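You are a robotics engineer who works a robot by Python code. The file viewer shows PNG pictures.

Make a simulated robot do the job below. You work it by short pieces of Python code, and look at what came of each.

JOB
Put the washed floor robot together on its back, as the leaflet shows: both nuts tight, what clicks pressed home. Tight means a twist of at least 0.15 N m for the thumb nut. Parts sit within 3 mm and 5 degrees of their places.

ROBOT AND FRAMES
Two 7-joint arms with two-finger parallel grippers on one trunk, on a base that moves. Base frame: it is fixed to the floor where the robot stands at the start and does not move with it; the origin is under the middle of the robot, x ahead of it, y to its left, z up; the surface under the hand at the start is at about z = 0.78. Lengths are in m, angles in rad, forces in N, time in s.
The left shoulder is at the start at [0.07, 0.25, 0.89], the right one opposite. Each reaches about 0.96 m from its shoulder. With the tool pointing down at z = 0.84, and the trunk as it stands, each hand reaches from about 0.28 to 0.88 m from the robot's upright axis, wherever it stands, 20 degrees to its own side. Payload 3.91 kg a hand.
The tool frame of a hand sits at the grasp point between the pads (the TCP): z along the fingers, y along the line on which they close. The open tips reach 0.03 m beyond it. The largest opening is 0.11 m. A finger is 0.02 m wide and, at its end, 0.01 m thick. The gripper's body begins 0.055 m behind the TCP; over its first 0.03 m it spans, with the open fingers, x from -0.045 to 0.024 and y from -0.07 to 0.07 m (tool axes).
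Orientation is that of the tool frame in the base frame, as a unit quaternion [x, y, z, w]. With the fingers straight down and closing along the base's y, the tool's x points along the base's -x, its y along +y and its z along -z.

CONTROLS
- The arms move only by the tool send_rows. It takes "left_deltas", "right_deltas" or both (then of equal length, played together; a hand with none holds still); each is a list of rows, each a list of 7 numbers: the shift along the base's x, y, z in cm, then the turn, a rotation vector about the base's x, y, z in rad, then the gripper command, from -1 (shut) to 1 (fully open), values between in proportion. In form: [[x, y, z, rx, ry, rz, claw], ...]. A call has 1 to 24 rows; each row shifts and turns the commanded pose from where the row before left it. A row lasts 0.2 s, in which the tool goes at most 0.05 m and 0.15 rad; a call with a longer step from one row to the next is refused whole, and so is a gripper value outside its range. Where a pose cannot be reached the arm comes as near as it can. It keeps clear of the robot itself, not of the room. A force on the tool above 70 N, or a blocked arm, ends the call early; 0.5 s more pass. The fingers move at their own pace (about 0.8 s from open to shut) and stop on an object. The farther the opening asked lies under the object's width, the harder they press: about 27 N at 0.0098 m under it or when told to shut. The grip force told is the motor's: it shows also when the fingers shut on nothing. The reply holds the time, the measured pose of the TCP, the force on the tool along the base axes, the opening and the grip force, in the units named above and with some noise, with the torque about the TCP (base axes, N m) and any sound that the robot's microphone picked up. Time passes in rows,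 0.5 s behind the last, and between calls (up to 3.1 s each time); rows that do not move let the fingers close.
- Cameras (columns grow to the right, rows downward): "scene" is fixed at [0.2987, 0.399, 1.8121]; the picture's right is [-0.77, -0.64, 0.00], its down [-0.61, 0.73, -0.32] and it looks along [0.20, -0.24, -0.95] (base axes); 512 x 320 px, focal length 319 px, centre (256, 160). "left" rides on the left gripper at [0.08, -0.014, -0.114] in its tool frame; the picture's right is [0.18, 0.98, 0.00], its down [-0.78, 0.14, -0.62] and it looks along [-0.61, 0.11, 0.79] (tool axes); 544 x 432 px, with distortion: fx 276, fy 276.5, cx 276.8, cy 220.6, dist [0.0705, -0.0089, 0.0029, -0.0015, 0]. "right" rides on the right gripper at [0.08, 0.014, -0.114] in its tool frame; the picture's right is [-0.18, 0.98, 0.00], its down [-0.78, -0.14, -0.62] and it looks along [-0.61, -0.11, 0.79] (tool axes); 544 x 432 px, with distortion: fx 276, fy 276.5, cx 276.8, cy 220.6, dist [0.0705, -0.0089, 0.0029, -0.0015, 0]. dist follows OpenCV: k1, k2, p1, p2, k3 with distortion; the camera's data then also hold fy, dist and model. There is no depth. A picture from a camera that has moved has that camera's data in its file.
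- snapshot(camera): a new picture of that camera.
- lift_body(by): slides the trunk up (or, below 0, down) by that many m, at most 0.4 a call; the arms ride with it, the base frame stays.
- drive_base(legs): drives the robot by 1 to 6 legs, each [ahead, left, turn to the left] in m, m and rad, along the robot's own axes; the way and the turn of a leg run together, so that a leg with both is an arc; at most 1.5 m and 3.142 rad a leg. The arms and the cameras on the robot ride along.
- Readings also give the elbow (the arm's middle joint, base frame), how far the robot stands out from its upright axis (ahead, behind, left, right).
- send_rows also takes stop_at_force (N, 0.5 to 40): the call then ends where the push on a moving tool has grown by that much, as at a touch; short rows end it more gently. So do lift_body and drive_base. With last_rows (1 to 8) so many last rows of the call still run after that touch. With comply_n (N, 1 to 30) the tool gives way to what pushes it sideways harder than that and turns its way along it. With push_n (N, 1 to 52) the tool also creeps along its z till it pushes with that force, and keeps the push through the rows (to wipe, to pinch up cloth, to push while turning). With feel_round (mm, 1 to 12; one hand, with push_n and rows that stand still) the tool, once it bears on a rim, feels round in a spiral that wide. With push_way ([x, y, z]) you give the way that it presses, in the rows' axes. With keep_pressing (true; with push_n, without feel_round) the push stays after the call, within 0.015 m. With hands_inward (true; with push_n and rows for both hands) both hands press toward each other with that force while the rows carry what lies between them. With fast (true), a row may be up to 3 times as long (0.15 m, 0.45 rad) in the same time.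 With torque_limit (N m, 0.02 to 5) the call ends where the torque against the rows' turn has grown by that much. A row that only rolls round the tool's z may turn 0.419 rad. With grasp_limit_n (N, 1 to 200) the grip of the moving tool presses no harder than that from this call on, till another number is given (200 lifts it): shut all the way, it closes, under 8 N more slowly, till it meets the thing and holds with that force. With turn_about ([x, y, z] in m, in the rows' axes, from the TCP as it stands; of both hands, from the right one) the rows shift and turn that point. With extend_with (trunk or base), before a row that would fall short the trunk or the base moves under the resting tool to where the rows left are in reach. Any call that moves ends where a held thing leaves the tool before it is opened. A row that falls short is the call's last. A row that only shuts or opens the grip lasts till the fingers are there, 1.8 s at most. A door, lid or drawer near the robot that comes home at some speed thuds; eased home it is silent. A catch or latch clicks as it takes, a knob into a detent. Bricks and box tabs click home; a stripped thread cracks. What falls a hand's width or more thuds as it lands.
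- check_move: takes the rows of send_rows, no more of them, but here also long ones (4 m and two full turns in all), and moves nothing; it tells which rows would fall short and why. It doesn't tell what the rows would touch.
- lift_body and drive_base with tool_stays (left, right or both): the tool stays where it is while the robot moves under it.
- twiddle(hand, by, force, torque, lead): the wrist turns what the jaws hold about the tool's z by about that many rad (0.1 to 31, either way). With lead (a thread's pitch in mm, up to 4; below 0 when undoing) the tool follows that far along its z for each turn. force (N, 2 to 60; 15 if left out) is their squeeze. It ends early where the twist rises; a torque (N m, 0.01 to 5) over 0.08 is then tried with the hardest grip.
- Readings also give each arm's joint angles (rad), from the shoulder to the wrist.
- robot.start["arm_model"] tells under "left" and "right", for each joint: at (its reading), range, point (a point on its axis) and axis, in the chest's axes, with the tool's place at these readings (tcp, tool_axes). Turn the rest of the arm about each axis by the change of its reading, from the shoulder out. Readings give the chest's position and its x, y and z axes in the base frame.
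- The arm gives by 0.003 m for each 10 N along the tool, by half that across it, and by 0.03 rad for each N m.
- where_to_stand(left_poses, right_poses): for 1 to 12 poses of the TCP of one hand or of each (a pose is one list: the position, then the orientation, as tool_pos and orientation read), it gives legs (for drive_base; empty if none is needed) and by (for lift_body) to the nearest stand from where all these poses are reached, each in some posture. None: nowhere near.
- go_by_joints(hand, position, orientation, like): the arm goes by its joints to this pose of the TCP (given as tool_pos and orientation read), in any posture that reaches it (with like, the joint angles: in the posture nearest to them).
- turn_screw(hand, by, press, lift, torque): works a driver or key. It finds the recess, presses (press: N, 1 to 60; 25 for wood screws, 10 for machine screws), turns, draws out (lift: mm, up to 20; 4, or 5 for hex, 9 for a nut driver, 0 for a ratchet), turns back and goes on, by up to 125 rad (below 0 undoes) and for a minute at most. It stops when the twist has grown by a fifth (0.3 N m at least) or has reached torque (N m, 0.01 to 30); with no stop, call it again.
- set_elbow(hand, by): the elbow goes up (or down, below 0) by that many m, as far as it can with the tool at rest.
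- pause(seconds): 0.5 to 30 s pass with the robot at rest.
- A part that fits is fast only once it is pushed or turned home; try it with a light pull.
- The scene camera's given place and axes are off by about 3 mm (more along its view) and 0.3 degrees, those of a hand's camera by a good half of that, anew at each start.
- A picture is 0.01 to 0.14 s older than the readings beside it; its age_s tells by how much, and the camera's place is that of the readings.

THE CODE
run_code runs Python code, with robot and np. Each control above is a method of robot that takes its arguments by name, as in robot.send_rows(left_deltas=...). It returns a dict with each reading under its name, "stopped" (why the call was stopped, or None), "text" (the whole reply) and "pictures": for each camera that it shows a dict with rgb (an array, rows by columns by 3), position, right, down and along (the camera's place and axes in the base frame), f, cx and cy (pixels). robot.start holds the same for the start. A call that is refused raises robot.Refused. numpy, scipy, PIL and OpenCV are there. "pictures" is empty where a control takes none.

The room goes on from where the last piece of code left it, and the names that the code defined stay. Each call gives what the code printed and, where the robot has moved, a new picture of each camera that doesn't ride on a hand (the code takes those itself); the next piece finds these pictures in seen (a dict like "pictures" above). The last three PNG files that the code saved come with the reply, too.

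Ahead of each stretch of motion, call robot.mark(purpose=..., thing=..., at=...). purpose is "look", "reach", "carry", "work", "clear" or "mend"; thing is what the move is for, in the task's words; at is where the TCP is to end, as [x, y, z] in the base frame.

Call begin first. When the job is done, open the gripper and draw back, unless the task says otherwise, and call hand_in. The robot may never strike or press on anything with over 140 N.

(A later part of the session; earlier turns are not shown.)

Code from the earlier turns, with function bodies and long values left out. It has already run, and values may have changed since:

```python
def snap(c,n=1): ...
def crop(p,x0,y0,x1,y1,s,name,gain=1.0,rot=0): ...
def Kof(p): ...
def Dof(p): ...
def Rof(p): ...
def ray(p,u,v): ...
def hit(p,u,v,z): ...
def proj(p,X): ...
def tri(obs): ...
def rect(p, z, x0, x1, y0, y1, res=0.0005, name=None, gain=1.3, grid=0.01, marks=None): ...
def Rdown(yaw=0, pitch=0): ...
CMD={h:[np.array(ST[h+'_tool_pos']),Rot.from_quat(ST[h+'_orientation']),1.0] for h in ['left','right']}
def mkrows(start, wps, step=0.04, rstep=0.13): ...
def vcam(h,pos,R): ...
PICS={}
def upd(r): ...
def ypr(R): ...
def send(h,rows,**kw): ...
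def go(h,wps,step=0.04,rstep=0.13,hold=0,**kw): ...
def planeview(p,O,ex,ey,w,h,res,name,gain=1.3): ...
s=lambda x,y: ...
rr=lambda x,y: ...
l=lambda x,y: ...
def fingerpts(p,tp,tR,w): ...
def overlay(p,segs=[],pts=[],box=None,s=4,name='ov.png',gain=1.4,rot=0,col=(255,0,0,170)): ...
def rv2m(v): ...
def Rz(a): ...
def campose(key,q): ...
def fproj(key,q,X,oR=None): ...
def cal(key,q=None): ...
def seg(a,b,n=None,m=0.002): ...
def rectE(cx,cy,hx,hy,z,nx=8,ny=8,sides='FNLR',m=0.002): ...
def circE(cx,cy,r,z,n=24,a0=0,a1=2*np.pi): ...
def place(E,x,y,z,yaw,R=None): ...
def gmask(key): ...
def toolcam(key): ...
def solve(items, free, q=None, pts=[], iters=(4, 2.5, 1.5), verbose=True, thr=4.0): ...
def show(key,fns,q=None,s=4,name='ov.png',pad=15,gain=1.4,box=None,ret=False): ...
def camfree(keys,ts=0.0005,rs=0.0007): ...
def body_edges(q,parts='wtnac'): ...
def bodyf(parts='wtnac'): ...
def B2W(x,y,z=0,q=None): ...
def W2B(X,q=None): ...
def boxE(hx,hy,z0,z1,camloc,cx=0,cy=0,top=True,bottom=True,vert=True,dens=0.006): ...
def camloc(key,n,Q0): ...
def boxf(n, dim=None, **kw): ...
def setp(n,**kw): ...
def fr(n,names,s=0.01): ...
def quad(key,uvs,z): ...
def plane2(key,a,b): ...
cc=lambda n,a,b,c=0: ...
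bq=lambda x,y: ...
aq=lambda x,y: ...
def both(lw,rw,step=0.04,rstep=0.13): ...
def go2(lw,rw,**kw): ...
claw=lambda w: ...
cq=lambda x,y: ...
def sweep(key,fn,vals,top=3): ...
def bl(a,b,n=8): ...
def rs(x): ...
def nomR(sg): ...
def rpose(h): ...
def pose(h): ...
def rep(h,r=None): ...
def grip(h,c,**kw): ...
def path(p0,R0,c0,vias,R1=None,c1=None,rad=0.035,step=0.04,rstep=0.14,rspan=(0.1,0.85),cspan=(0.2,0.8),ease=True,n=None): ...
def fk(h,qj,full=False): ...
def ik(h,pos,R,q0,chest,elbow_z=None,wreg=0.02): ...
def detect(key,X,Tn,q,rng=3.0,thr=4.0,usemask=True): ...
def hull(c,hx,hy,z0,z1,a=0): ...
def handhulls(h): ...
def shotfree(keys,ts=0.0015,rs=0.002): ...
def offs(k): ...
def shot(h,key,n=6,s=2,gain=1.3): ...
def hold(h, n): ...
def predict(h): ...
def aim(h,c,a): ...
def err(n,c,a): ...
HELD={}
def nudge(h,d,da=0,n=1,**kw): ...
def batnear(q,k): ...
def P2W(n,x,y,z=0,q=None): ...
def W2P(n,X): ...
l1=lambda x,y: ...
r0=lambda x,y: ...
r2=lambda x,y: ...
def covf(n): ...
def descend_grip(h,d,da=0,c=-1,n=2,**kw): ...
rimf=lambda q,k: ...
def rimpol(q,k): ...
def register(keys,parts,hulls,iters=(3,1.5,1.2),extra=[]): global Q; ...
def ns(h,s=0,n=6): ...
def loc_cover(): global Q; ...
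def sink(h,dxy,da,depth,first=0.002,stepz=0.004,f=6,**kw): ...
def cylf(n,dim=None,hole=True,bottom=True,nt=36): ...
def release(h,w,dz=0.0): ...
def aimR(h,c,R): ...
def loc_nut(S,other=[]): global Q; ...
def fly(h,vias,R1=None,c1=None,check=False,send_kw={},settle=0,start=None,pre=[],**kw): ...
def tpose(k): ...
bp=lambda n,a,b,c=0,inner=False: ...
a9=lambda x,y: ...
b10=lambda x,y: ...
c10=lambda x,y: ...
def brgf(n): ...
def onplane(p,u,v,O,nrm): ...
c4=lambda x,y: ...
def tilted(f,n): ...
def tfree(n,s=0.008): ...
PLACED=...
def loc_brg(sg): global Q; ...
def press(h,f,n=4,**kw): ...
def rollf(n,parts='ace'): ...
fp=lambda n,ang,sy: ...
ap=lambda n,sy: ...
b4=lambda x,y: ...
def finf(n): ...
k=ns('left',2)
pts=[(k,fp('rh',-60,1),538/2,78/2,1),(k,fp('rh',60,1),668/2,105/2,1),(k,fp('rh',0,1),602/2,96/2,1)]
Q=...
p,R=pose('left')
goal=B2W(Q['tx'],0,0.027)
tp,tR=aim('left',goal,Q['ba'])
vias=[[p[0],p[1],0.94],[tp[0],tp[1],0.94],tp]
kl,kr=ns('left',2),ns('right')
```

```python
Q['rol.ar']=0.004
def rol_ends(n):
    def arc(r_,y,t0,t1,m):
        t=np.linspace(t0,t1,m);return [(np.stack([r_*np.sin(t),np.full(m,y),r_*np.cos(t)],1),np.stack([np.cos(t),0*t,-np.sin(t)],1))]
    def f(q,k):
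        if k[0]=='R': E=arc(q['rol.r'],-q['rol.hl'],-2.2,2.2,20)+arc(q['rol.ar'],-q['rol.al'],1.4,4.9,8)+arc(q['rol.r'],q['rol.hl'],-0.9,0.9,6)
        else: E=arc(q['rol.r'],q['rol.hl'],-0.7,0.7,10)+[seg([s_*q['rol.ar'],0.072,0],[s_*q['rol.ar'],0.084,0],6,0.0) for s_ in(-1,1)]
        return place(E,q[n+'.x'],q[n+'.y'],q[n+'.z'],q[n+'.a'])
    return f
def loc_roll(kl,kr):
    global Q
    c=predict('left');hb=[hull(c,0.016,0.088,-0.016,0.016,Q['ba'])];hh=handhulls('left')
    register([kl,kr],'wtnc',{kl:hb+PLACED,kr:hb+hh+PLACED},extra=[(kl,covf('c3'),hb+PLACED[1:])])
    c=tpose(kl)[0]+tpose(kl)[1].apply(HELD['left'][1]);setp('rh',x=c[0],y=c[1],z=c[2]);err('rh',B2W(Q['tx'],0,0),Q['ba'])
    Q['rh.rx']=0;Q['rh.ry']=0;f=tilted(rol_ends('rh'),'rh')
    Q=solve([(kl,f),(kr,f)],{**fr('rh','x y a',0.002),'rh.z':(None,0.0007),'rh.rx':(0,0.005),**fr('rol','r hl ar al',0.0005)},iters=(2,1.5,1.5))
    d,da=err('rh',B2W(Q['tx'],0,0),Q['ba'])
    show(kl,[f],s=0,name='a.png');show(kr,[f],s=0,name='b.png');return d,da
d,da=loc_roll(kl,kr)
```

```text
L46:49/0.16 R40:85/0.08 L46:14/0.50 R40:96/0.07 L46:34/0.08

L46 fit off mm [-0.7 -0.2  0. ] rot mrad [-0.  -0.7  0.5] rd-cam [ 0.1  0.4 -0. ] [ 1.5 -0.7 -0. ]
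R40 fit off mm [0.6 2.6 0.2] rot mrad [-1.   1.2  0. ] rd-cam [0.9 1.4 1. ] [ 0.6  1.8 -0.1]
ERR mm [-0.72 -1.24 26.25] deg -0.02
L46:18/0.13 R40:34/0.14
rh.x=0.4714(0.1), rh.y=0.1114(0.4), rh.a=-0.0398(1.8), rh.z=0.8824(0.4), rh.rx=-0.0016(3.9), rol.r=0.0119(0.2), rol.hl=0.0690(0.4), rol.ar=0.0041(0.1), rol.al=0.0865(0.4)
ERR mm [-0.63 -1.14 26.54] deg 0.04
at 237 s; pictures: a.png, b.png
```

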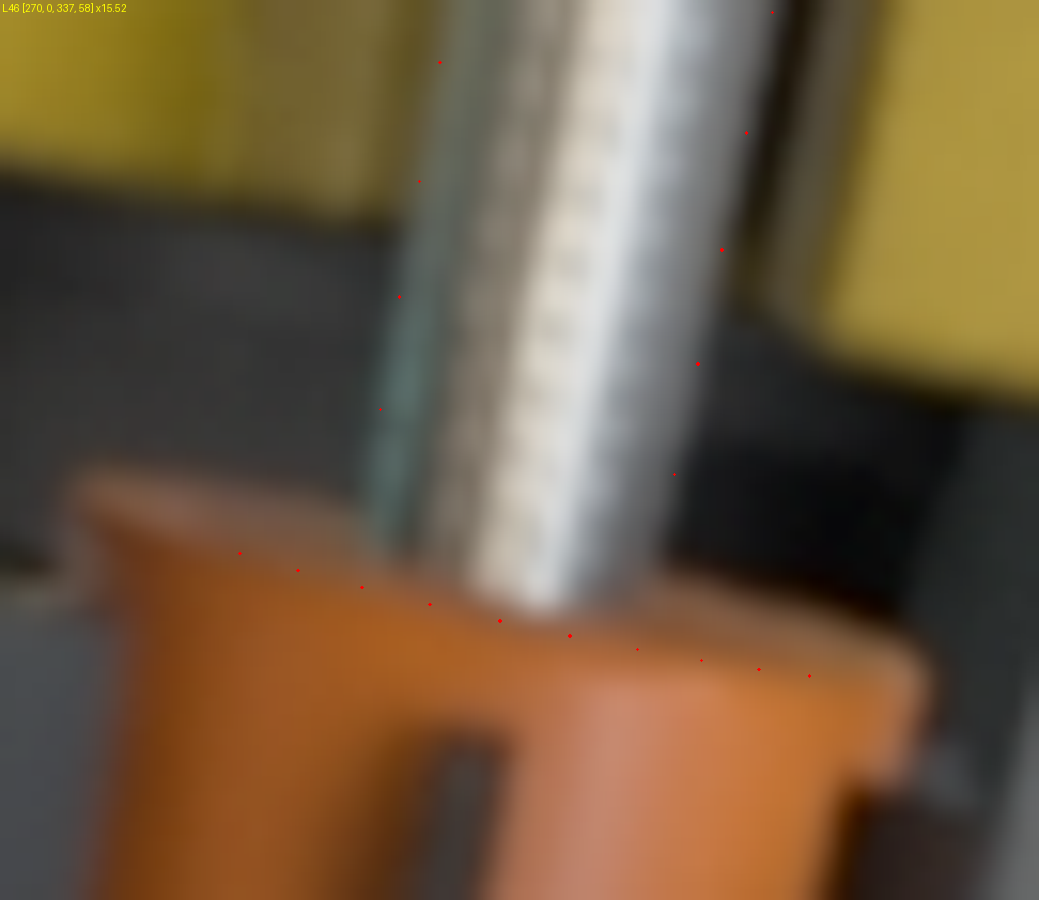

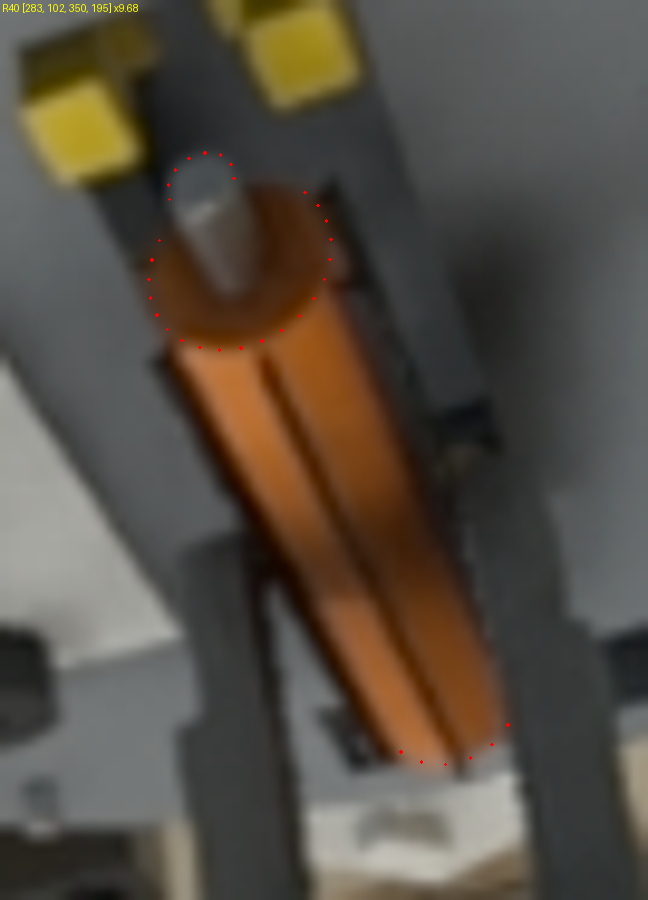

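```python
robot.mark(purpose='carry',thing='roller brush',at=[0.4722,0.1125,0.885])
r=sink('left',[0.0008,0.00115],0,0.0275,first=0.004,stepz=0.004,f=4)
kl,kr=ns('left',2),ns('right')
d,da=loc_roll(kl,kr)
```

```text
left t 239.1 pos [0.4729 0.1127 0.8866] ypr [-92.54  -0.05   0.  ] (rd [0.4722 0.1134 0.8869] ) F [-0.4, 0.0, -0.1] T [-0.02, 0.02, 0.03] w 0.0316 gf 27.5 | stopped: None
L47:47/0.18 R41:78/0.08 L47:9/0.27 R41:88/0.07 L47:30/0.20

L47 fit off mm [-1.1 -0.5 -0.3] rot mrad [-0.2  0.6  1.8] rd-cam [-0.7  0.7  0.3] [1.  0.  1.9]
R41 fit off mm [0.4 2.6 0.2] rot mrad [-0.9  0.9 -0.1] rd-cam [0.9 1.4 0.9] [ 0.5  1.7 -0.1]
ERR mm [-0.16  0.61  0.23] deg -0.13
L47:17/0.12 R41:30/0.21
rh.x=0.4716(0.2), rh.y=0.1133(0.4), rh.a=-0.0421(2.2), rh.z=0.8562(0.4), rh.rx=0.0002(4.1), rol.r=0.0120(0.3), rol.hl=0.0690(0.3), rol.ar=0.0041(0.1), rol.al=0.0864(0.4)
ERR mm [-0.44  0.68  0.4 ] deg -0.09
at 239 s; pictures: scene, L47.png, a.png, b.png
```

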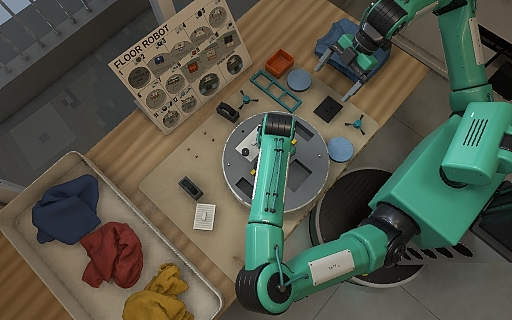

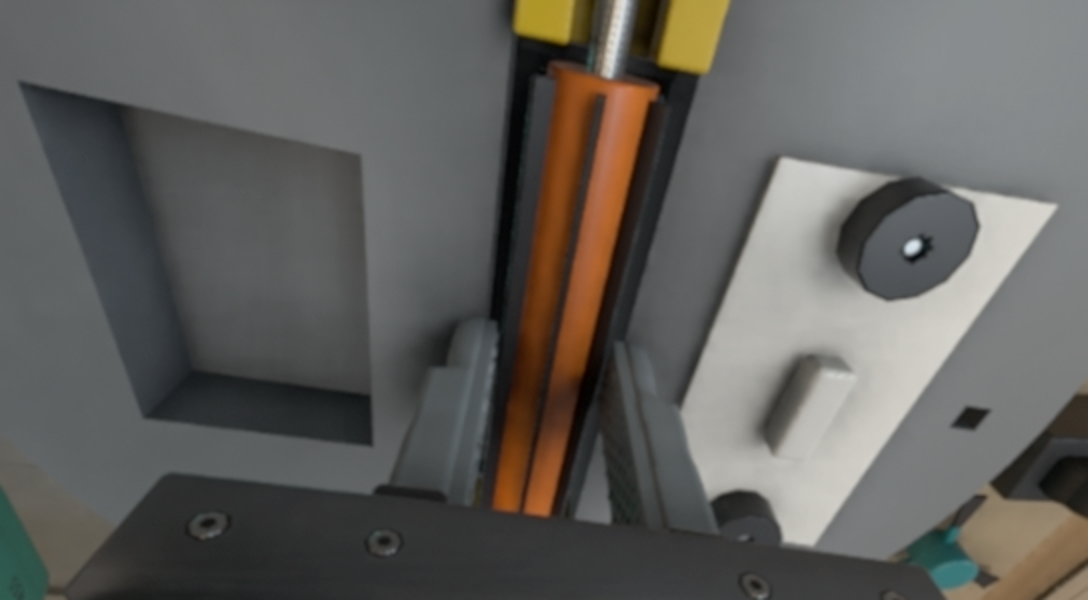

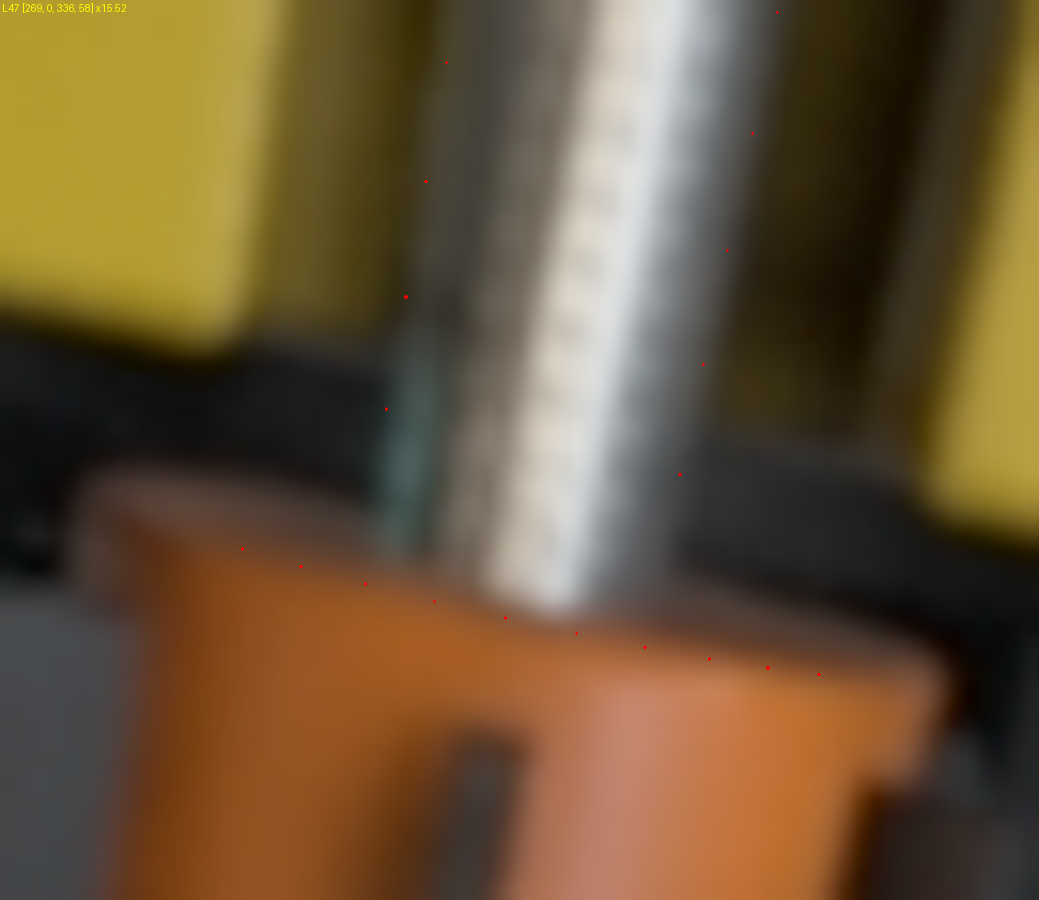

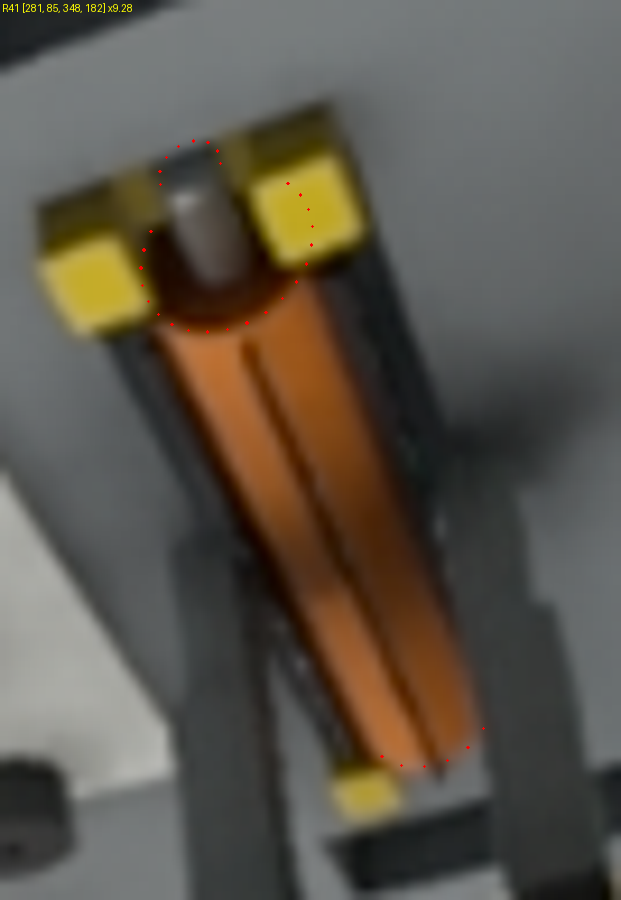

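```python
r=send('left',[[0.04,-0.065,-0.15,0,0,0,-1],[0,0,0,0,0,0,-1],[0,0,0,0,0,0,claw(0.039)]]);CMD['left'][2]=claw(0.039)
kl,kr=ns('left',2),ns('right')
hb=[hull(B2W(Q['tx'],0,-0.011),0.016,0.088,-0.016,0.016,Q['ba'])];hh=handhulls('left')
register([kl,kr],'wnc',{kl:hb+PLACED,kr:hb+hh+PLACED},extra=[(kl,covf('c3'),hb+PLACED[1:])])
c=B2W(Q['tx'],0,-0.0105);setp('rh',x=c[0],y=c[1],z=c[2],a=Q['ba'])
show(kl,[finf('rh'),rol_ends('rh')],s=0,name='a.png');show(kr,[rol_ends('rh')],s=0,name='b.png');
```

```text
left t 240.0 pos [0.4746 0.1125 0.8851] ypr [-92.51  -0.04  -0.04] (rd [0.4735 0.1133 0.8848] ) F [0.6, 0.2, -0.4] T [0.06, 0.03, 0.01] w 0.0387 gf 0.0 | stopped: None
L48:39/0.15 R42:72/0.09 L48:9/0.29 R42:87/0.08 L48:30/0.20

L48 fit off mm [-1.7 -0.4 -0.2] rot mrad [-0.4  0.2  1.7] rd-cam [-1.1  0.8 -0.3] [0.8 2.  1.4]
R42 fit off mm [0.4 2.6 0.2] rot mrad [-0.8  0.8 -0.1] rd-cam [0.9 1.5 1. ] [ 0.6  1.8 -0.1]
at 240 s; pictures: scene, L48.png, a.png, b.png
```

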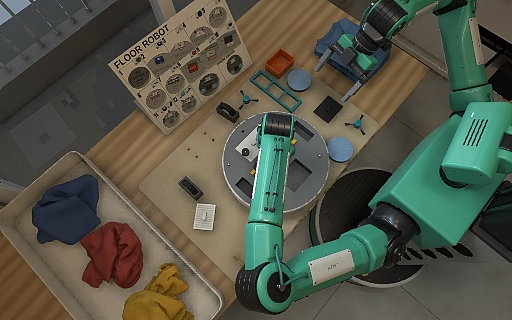

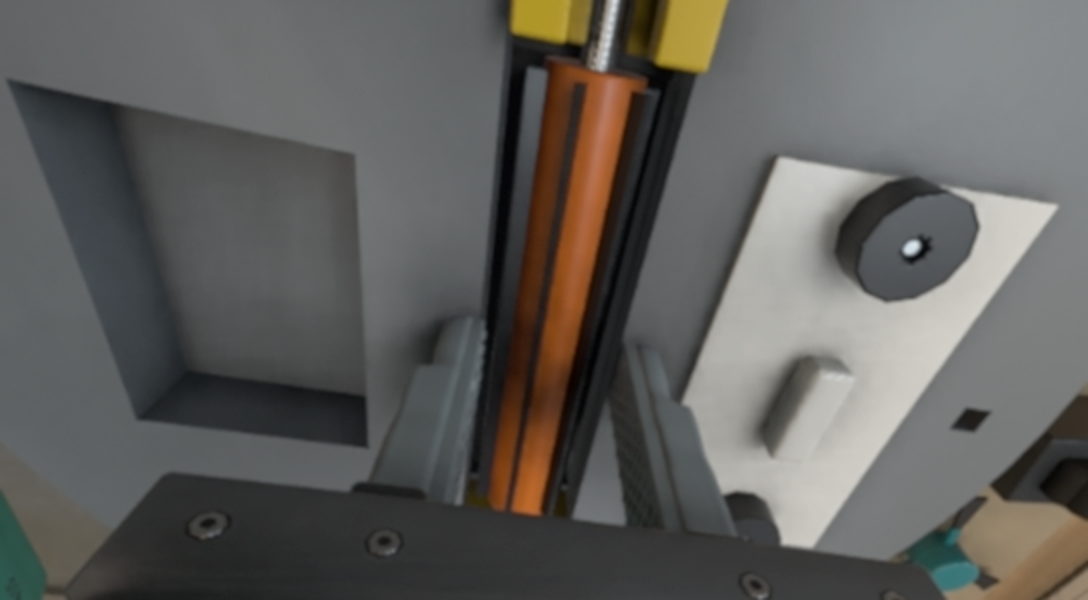

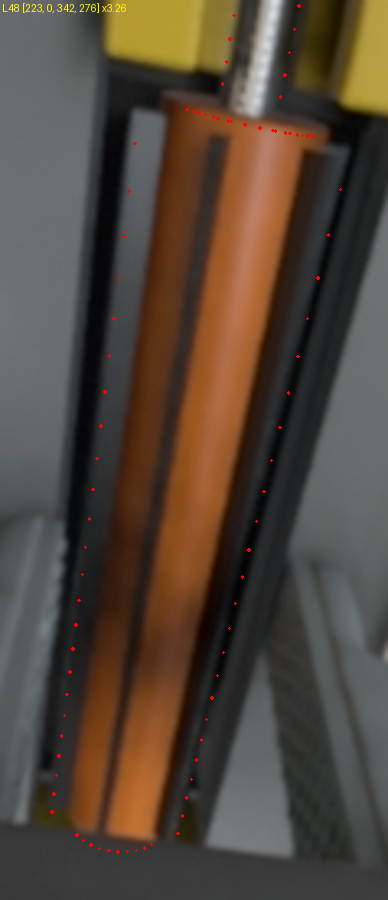

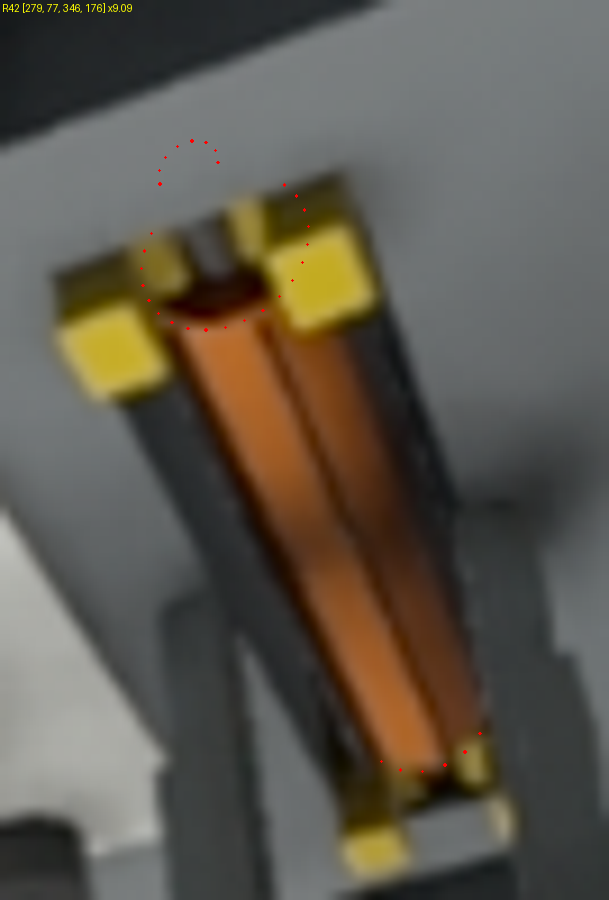

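```python
def rol_top(n):
    def arc(r_,y,t0,t1,m):
        t=np.linspace(t0,t1,m);return [(np.stack([r_*np.sin(t),np.full(m,y),r_*np.cos(t)],1),np.stack([np.cos(t),0*t,-np.sin(t)],1))]
    def f(q,k):
        if k[0]=='R': E=arc(q['rol.r'],-q['rol.hl'],-0.5,0.5,8)+arc(q['rol.r'],q['rol.hl'],-0.5,0.5,8)
        else: E=arc(q['rol.r'],q['rol.hl'],-0.7,0.7,10)
        return place(E,q[n+'.x'],q[n+'.y'],q[n+'.z'],q[n+'.a'])
    return f
f=tilted(rol_top('rh'),'rh')
Q=solve([(kl,f),(kr,f)],{'rh.y':(None,0.003),'rh.z':(None,0.003),'rh.rx':(0,0.03)},iters=(2,1.5));err('rh',B2W(Q['tx'],0,0),Q['ba'])
crop(PICS['R42'],0,0,220,110,6,'a.png',1.5)
crop(PICS['R0'],165,150,250,260,9,'b.png',1.5)
crop(PICS['L37'],345,220,510,295,8,'c.png',1.5)
```

```text
L48:10/0.14 R42:16/0.14
rh.y=0.1132(0.1), rh.z=0.8441(0.3), rh.rx=0.0039(4.3)
ERR mm [  0.     0.62 -11.7 ] deg 0.0
at 240 s; pictures: a.png, b.png, c.png
```

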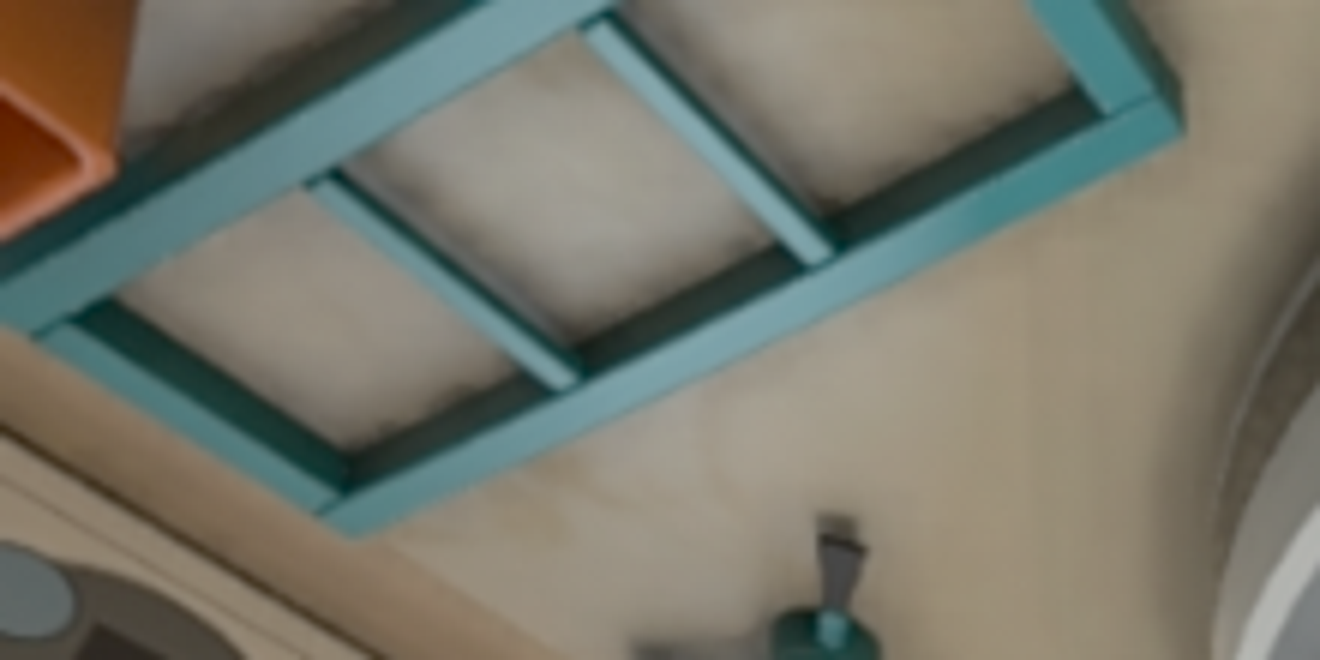

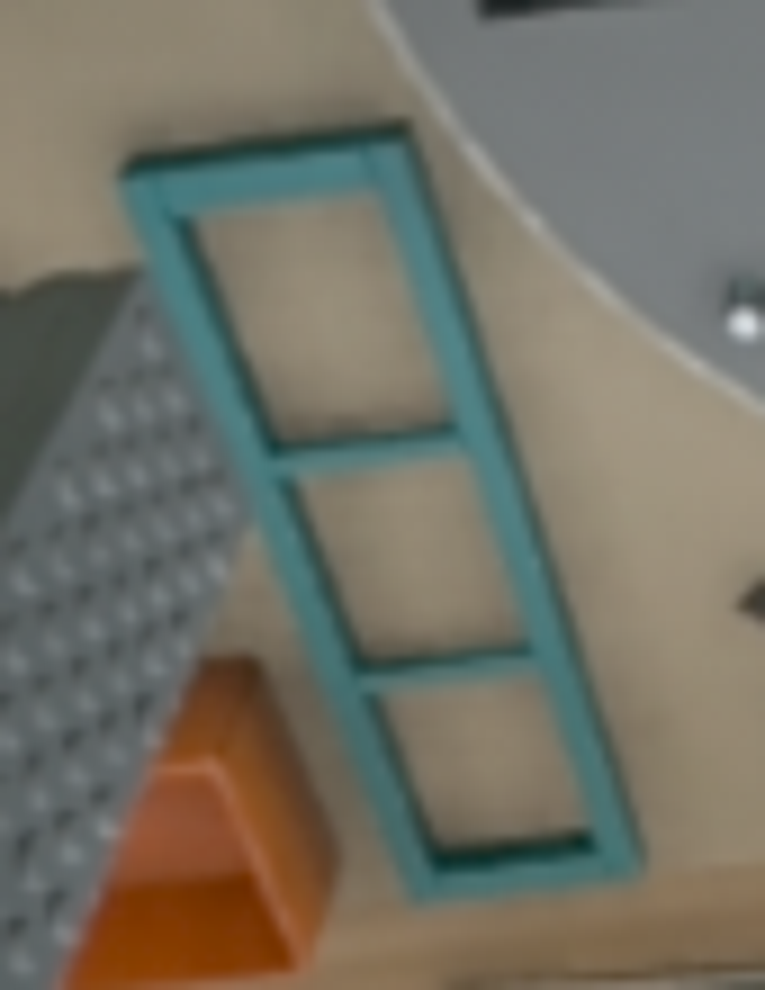

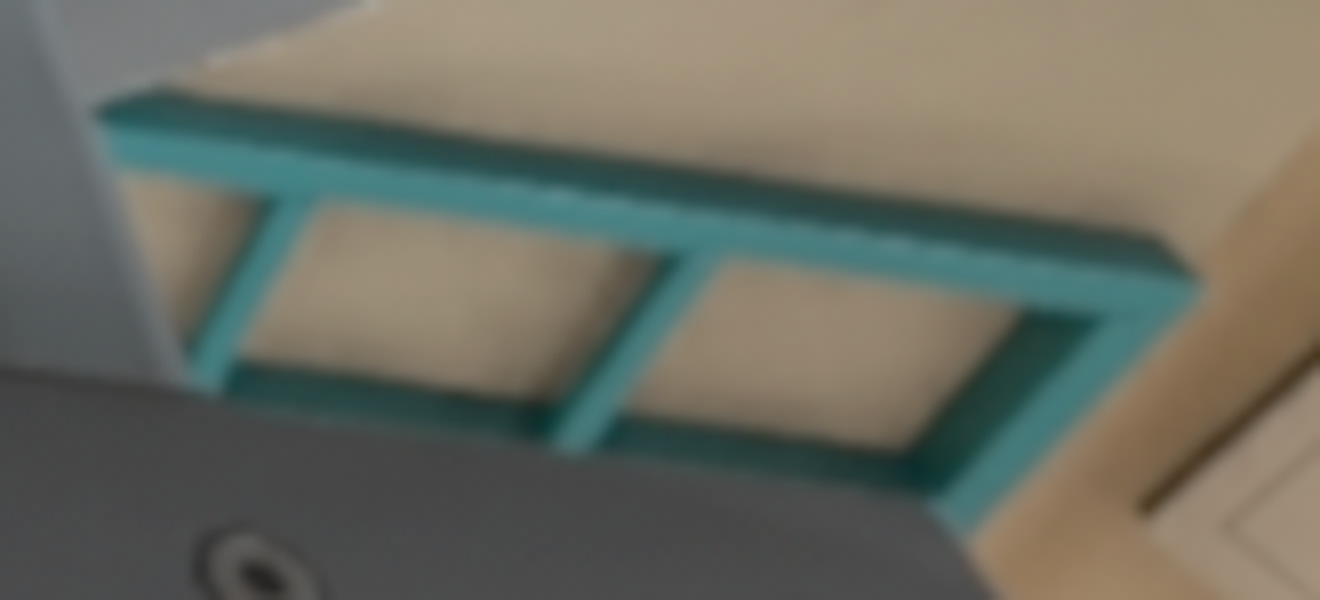

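```python
setp('grd',hx=0.029,hy=0.098,h=0.009,ix=0.0205,iy=0.0895)
setp('gd',x=0.633,y=-0.108,z=0.803,a=-np.pi/2-0.04)
gp=lambda n,a,b,c=0,inner=False:(lambda q:P2W(n,a*(q['grd.ix'] if inner else q['grd.hx']),b*(q['grd.iy'] if inner else q['grd.hy']),-c*q['grd.h'],q))
b9=lambda x,y:(165+x/9,150+y/9);sp=lambda x,y:(190+x/7,40+y/7)
pts=[('R42',gp('gd',-1,-1),1187/6,130/6,1),('R42',gp('gd',-1,1),355/6,537/6,1),('R42',gp('gd',-1,1,0,1),345/6,490/6,1),('R42',gp('gd',-1,-1,0,1),1105/6,117/6,1),('R42',gp('gd',1,1,0,1),68/6,320/6,1),
('R0',gp('gd',1,-1),*b9(120,180),1),('R0',gp('gd',-1,-1),*b9(408,140),1),('R0',gp('gd',-1,1),*b9(640,882),1),('R0',gp('gd',1,1),*b9(418,905),1),
('L37',gp('gd',-1,1),345+1205/8,220+287/8,1),('L37',gp('gd',-1,1,1),345+1160/8,220+233/8,1),
('S1',gp('gd',-1,1),*sp(420,275),1),('S1',gp('gd',1,1),*sp(494,210),1),('S1',gp('gd',1,-1),*sp(786,430),1)]
Q=solve([],{**fr('gd','x y z a'),**fr('grd','hx hy h ix iy',0.004)},pts=pts,iters=(1,))
def grdf(n,bottom=True):
    Q0=dict(Q)
    def f(q,k):
        cl=camloc(k,n,Q0);E=rectE(0,0,q['grd.hx'],q['grd.hy'],0,8,26)+rectE(0,0,q['grd.ix'],q['grd.iy'],0,6,1,'LR')
        for s_ in(-1,1):
            for y0,y1 in[(-0.085,-0.037),(-0.024,0.024),(0.037,0.085)]: E+=[seg([s_*q['grd.ix'],y0,0],[s_*q['grd.ix'],y1,0],7)]
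        vis={'F':cl[0]>0.035,'N':cl[0]<-0.035,'L':cl[1]>0.105,'R':cl[1]<-0.105};sides=''.join(s for s in'FNLR' if vis[s])
        if sides and bottom:E+=rectE(0,0,q['grd.hx'],q['grd.hy'],-q['grd.h'],8,26,sides)
        return place(E,q[n+'.x'],q[n+'.y'],q[n+'.z'],q[n+'.a'])
    return f
bodyhull=[np.array([B2W(0.172*np.cos(t),0.172*np.sin(t),z) for t in np.linspace(0,6.28,40) for z in(0,-0.06)])]
Q=solve([('R42',grdf('gd')),('R2',grdf('gd')),('R0',grdf('gd')),('L37',grdf('gd'),bodyhull),('S1',grdf('gd',False))],{**fr('gd','x y z a'),**fr('grd','hx hy h ix iy',0.004)},iters=(2,1.5,1.2))
show('R42',[grdf('gd')],s=0,name='a.png')
print(quad('S1',[sp(634,63),sp(729,133),sp(625,233),sp(526,165)],0.835))
print(quad('S1',[sp(970,388),sp(1073,466),sp(967,583),sp(863,501)],0.80))
crop(PICS['S1'],255,42,320,100,16,'b.png',1.3)
crop(PICS['R0'],30,0,200,160,7,'c.png',1.6)
```

```text
pts [[-0.3, 0.5], [-0.4, 0.2], [-0.1, 0.6], [-0.0, -0.2], [0.3, -0.4], [0.0, -0.5], [-0.6, -0.0], [0.2, -0.6], [-0.3, -0.3], [0.0, -0.4], [0.0, 0.1], [0.1, 0.3], [-0.1, -0.4], [0.0, 0.3]]
gd.x=0.6360(0.6), gd.y=-0.1054(0.4), gd.z=0.8049(0.7), gd.a=-1.6070(3.8), grd.hx=0.0283(0.5), grd.hy=0.0994(0.5), grd.h=0.0101(1.3), grd.ix=0.0206(0.5), grd.iy=0.0895(0.8)
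R42:101/0.44 R2:100/0.18 R0:132/0.08 L37:54/0.19 S1:122/0.08
gd.x=0.6362(0.1), gd.y=-0.1059(0.1), gd.z=0.8055(0.1), gd.a=-1.6054(1.0), grd.hx=0.0287(0.1), grd.hy=0.0996(0.2), grd.h=0.0107(0.3), grd.ix=0.0213(0.1), grd.iy=0.0901(0.2)
(array([ 0.6906, -0.1933,  0.835 ]), array([0.0646, 0.0812, 0.0644, 0.0845]), array([177.8162,  87.2814,   0.7084, -92.4734]))
(array([ 0.4484, -0.168 ,  0.8   ]), array([0.0662, 0.0871, 0.0668, 0.0868]), array([177.3758,  87.9968,  -2.8783, -92.3736]))
at 240 s; pictures: a.png, b.png, c.png
```

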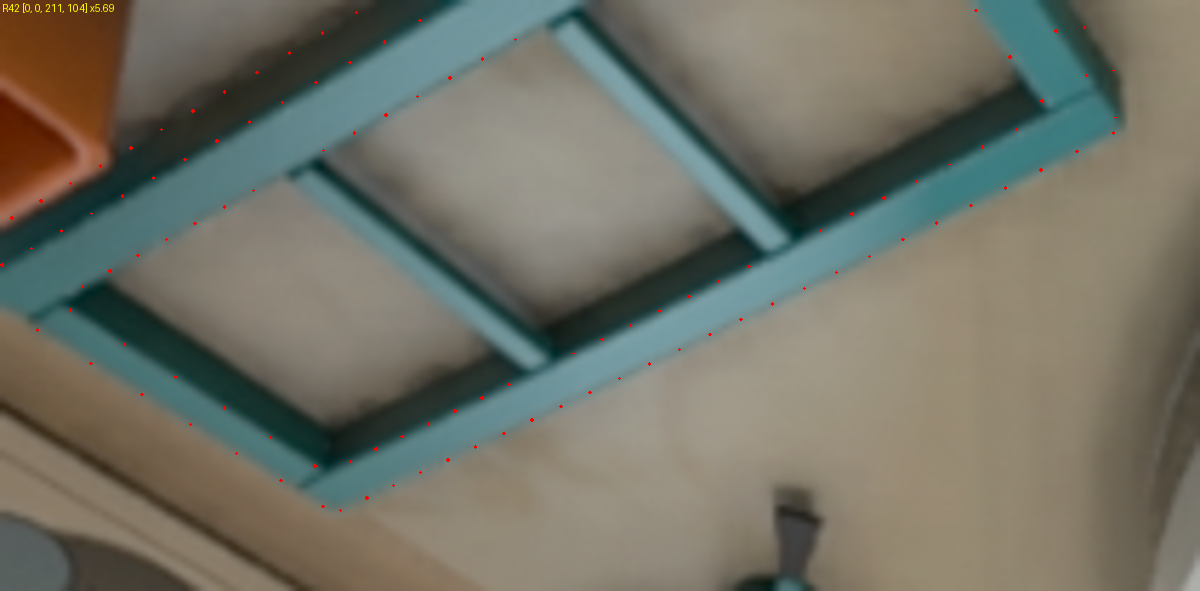

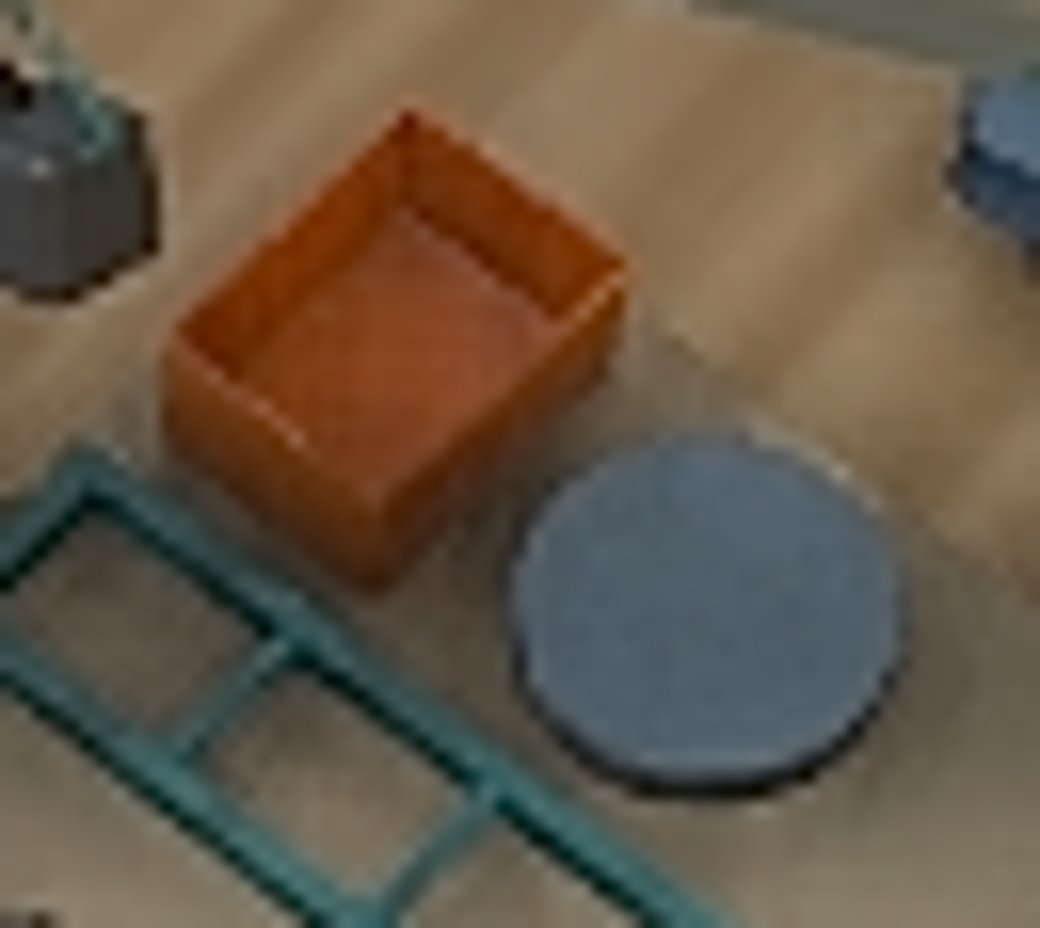

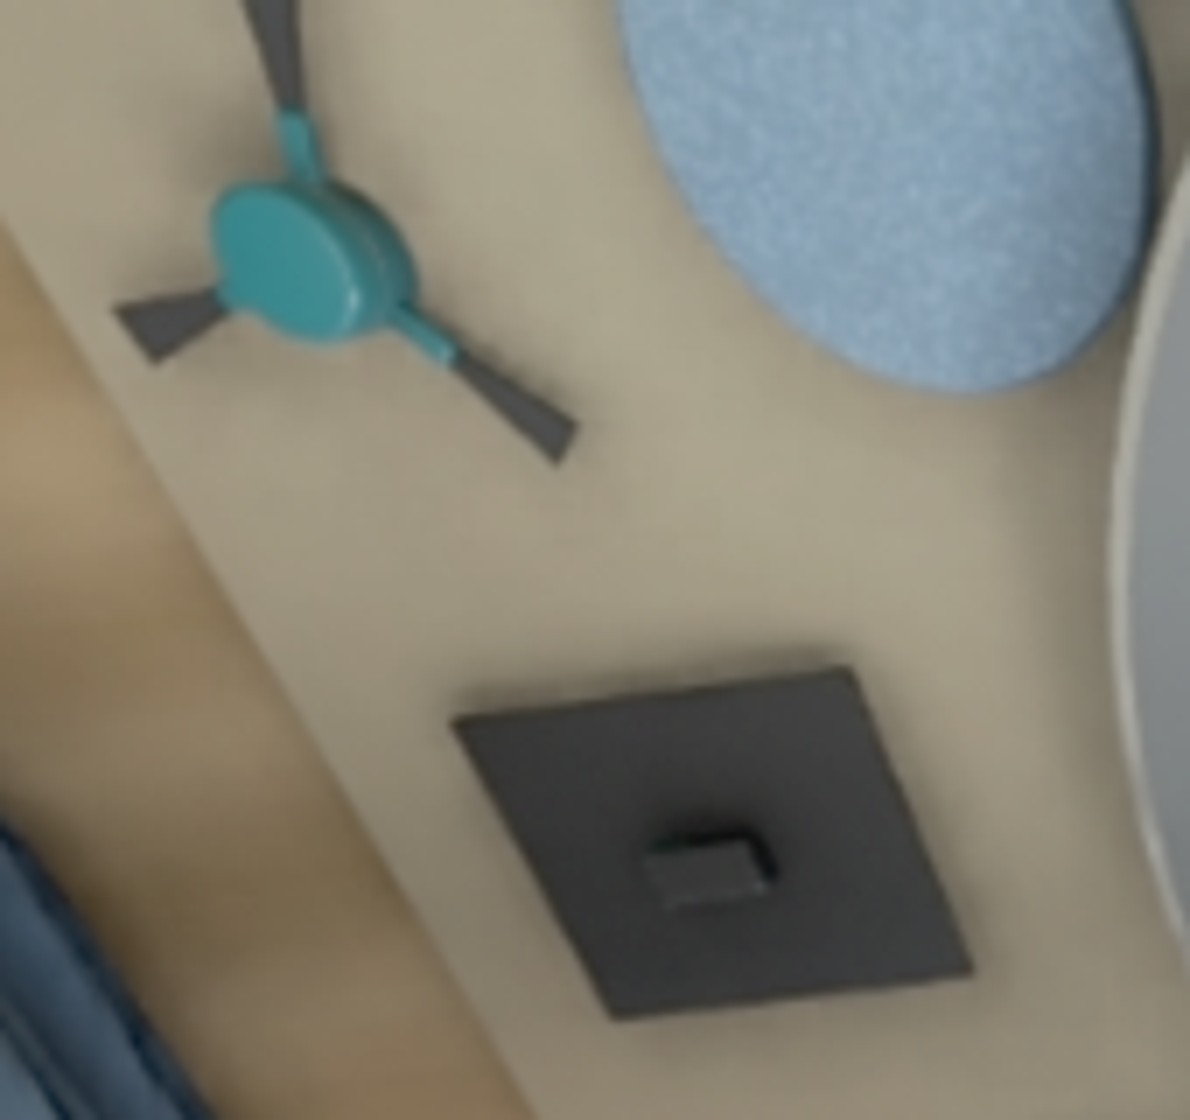

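```python
setp('bin',x=0.689,y=-0.1925,z=0.838,a=-0.04,hx=0.0335,hy=0.0435,h=0.044)
s16=lambda x,y:(255+x/16,42+y/16)
pts=[('S1',cc('bin',1,-1),*s16(412,100),1),('S1',cc('bin',-1,-1),*s16(637,265),1),('S1',cc('bin',1,1),*s16(160,345),1),('S1',cc('bin',-1,1),*s16(378,505),0.5),('S1',cc('bin',-1,1,1),*s16(372,598),1),('R42',cc('bin',-1,1),117/6,170/6,1),('R0',cc('bin',-1,1),*b9(218,760),1),('R0',cc('bin',1,1),*b9(312,968),1),('R0',cc('bin',-1,1,1),*b9(257,655),1)]
Q=solve([],{**fr('bin','x y z a'),**fr('bin','hx hy',0.0005),**fr('bin','h')},pts=pts,iters=(1,))
setp('mop',r=0.045,h=0.012)
X=hit(cal('S1'),*s16(710,605),0.808);setp('m2',x=X[0],y=X[1],z=0.808,a=0)
X=hit(cal('S1'),*sp(1053,762),0.808);setp('m1',x=X[0],y=X[1],z=0.808,a=0)
mf=lambda n:cylf(n,'mop',hole=False,bottom=False,nt=60)
Q=solve([('S1',mf('m1')),('R0',mf('m1'),bodyhull),('L37',mf('m1'),bodyhull),('S1',mf('m2')),('R0',mf('m2'))],{**fr('m1','x y z'),**fr('m2','x y z'),'mop.r':(None,0.002)},iters=(4,2,1.5))
show('L37',[mf('m1')],s=0,name='a.png');show('S1',[mf('m1'),mf('m2'),boxf('bin')],s=0,name='b.png')
for pos,yw,pt in[([0.50,0.37,1.03],-100,0.55),([0.49,0.36,1.04],-105,0.5)]:
    print(proj(vcam('left',pos,Rdown(np.radians(yw),pt)),[B2W(0.14,0),B2W(0,0),B2W(-0.11,0),B2W(0,0.13),B2W(0,-0.13),B2W(-0.08,0,0.05),B2W(0.008,0.1,0.03)]).round().tolist())
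```

```text
pts [[0.1, -0.2], [0.0, -0.2], [0.1, -0.4], [0.5, 0.2], [0.3, 0.2], [0.2, -0.2], [0.0, 0.0], [0.2, 0.7], [0.2, -0.1]]
bin.x=0.6916(1.2), bin.y=-0.1958(0.8), bin.z=0.8337(1.4), bin.a=-0.0353(23.5), bin.hx=0.0333(0.5), bin.hy=0.0435(0.5), bin.h=0.0371(2.9)
S1:60/0.14 R0:28/0.12 L37:17/0.15 S1:60/0.13 R0:8/0.13
m1.x=0.3292(0.2), m1.y=-0.0661(0.3), m1.z=0.8099(0.5), m2.x=0.5981(1.2), m2.y=-0.1934(1.8), m2.z=0.8064(3.1), mop.r=0.0434(0.1)
[[356.0, 180.0], [268.0, 172.0], [200.0, 165.0], [267.0, 113.0], [269.0, 205.0], [213.0, 195.0], [271.0, 151.0]]
[[377.0, 177.0], [287.0, 174.0], [219.0, 172.0], [283.0, 111.0], [289.0, 210.0], [233.0, 200.0], [289.0, 149.0]]
at 240 s; pictures: a.png, b.png
```

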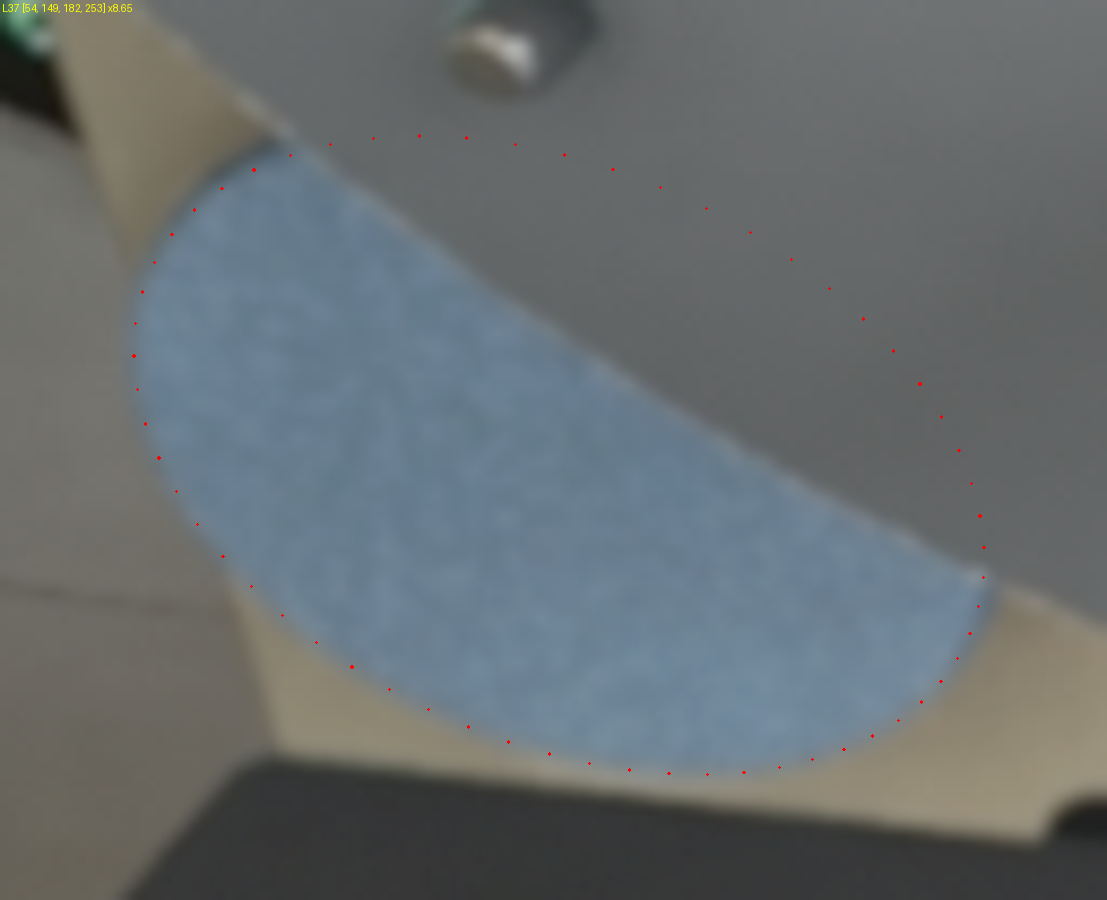

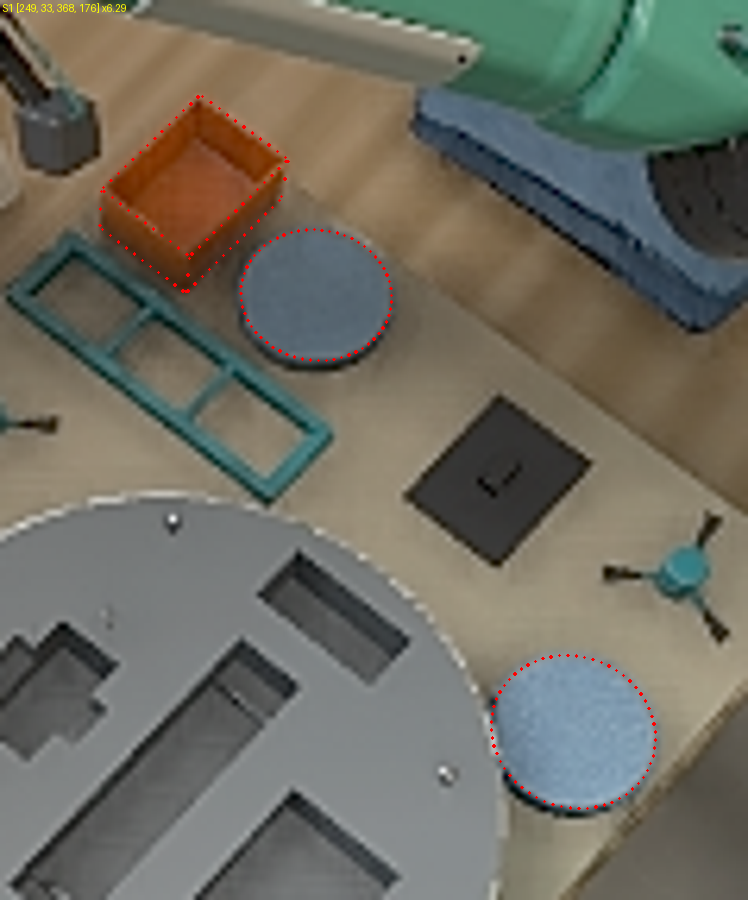

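```python
def fly2(L,Rr,settle=1,check=False):
    spec={'left':L,'right':Rr};st={h:(spec[h].pop('start',None) or pose(h)) for h in spec}
    n=max(len(path(*st[h],CMD[h][2],**spec[h])[0]) for h in spec);out={h:path(*st[h],CMD[h][2],**spec[h],n=n) for h in spec}
    rows={h:out[h][0]+[[0,0,0,0,0,0,float(out[h][1][2])]]*settle for h in spec}
    txt=robot.check_move(left_deltas=rows['left'][:24],right_deltas=rows['right'][:24])['text']
    if check or 'every row is in reach' not in txt:
        print('CHECK',n,txt)
        if not check: raise RuntimeError('not in reach')
        return
    for i in range(0,n+settle,24):
        r=robot.send_rows(left_deltas=rows['left'][i:i+24],right_deltas=rows['right'][i:i+24]);upd(r)
        if r['stopped']: break
    for h in spec: rep(h,r);CMD[h]=out[h][1]
    return r
p,R=tpose('L48');n=np.array([Q['gd.x'],Q['gd.y'],0.865])
robot.mark(purpose='reach',thing='brush guard',at=n.tolist())
r=fly2(dict(vias=[[p[0],p[1],0.96],[0.50,0.34,1.03]],R1=Rdown(np.radians(-95),0.6),c1=1.0,start=(p,R),rspan=(0.3,1.0),cspan=(0.35,0.9)),
       dict(vias=[[n[0],n[1],0.95],n],R1=Rdown(Q['gd.a']+np.pi/2),c1=claw(0.074),rspan=(0,0.8),start=tpose('R42')))
kl,kr=ns('left',2),ns('right',2)
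setp('gg',x=Q['gd.x'],y=Q['gd.y'],z=Q['gd.z'],a=Q['gd.a'])
Q=solve([(kr,grdf('gg'))],{**fr('gg','x y a'),'gg.z':(None,0.001),**fr('grd','hx ix',0.0005)},iters=(5,2,1.5))
show(kr,[grdf('gg')],s=0,name='a.png');
```

```text
left t 243.3 pos [0.4989 0.3387 1.0308] ypr [-94.86 -34.4    0.14] (rd [0.4986 0.34   1.0296] ) F [-0.7, 0.6, -0.5] T [-0.01, 0.0, 0.04] w 0.1102 gf 0.0 | stopped: None
right t 243.3 pos [ 0.6353 -0.1062  0.8644] ypr [-1.8  -0.01 -0.21] (rd [ 0.6366 -0.1051  0.8634] ) F [0.1, 1.0, -0.3] T [0.04, 0.0, 0.02] w 0.0735 gf 0.0 | stopped: None
R43:80/0.13
gg.x=0.6363(10.0), gg.y=-0.1049(0.3), gg.a=-1.6044(1.0), gg.z=0.8057(0.9), grd.hx=0.0289(0.2), grd.ix=0.0215(0.1)
at 243 s; pictures: scene, L49.png, R43.png, a.png
```

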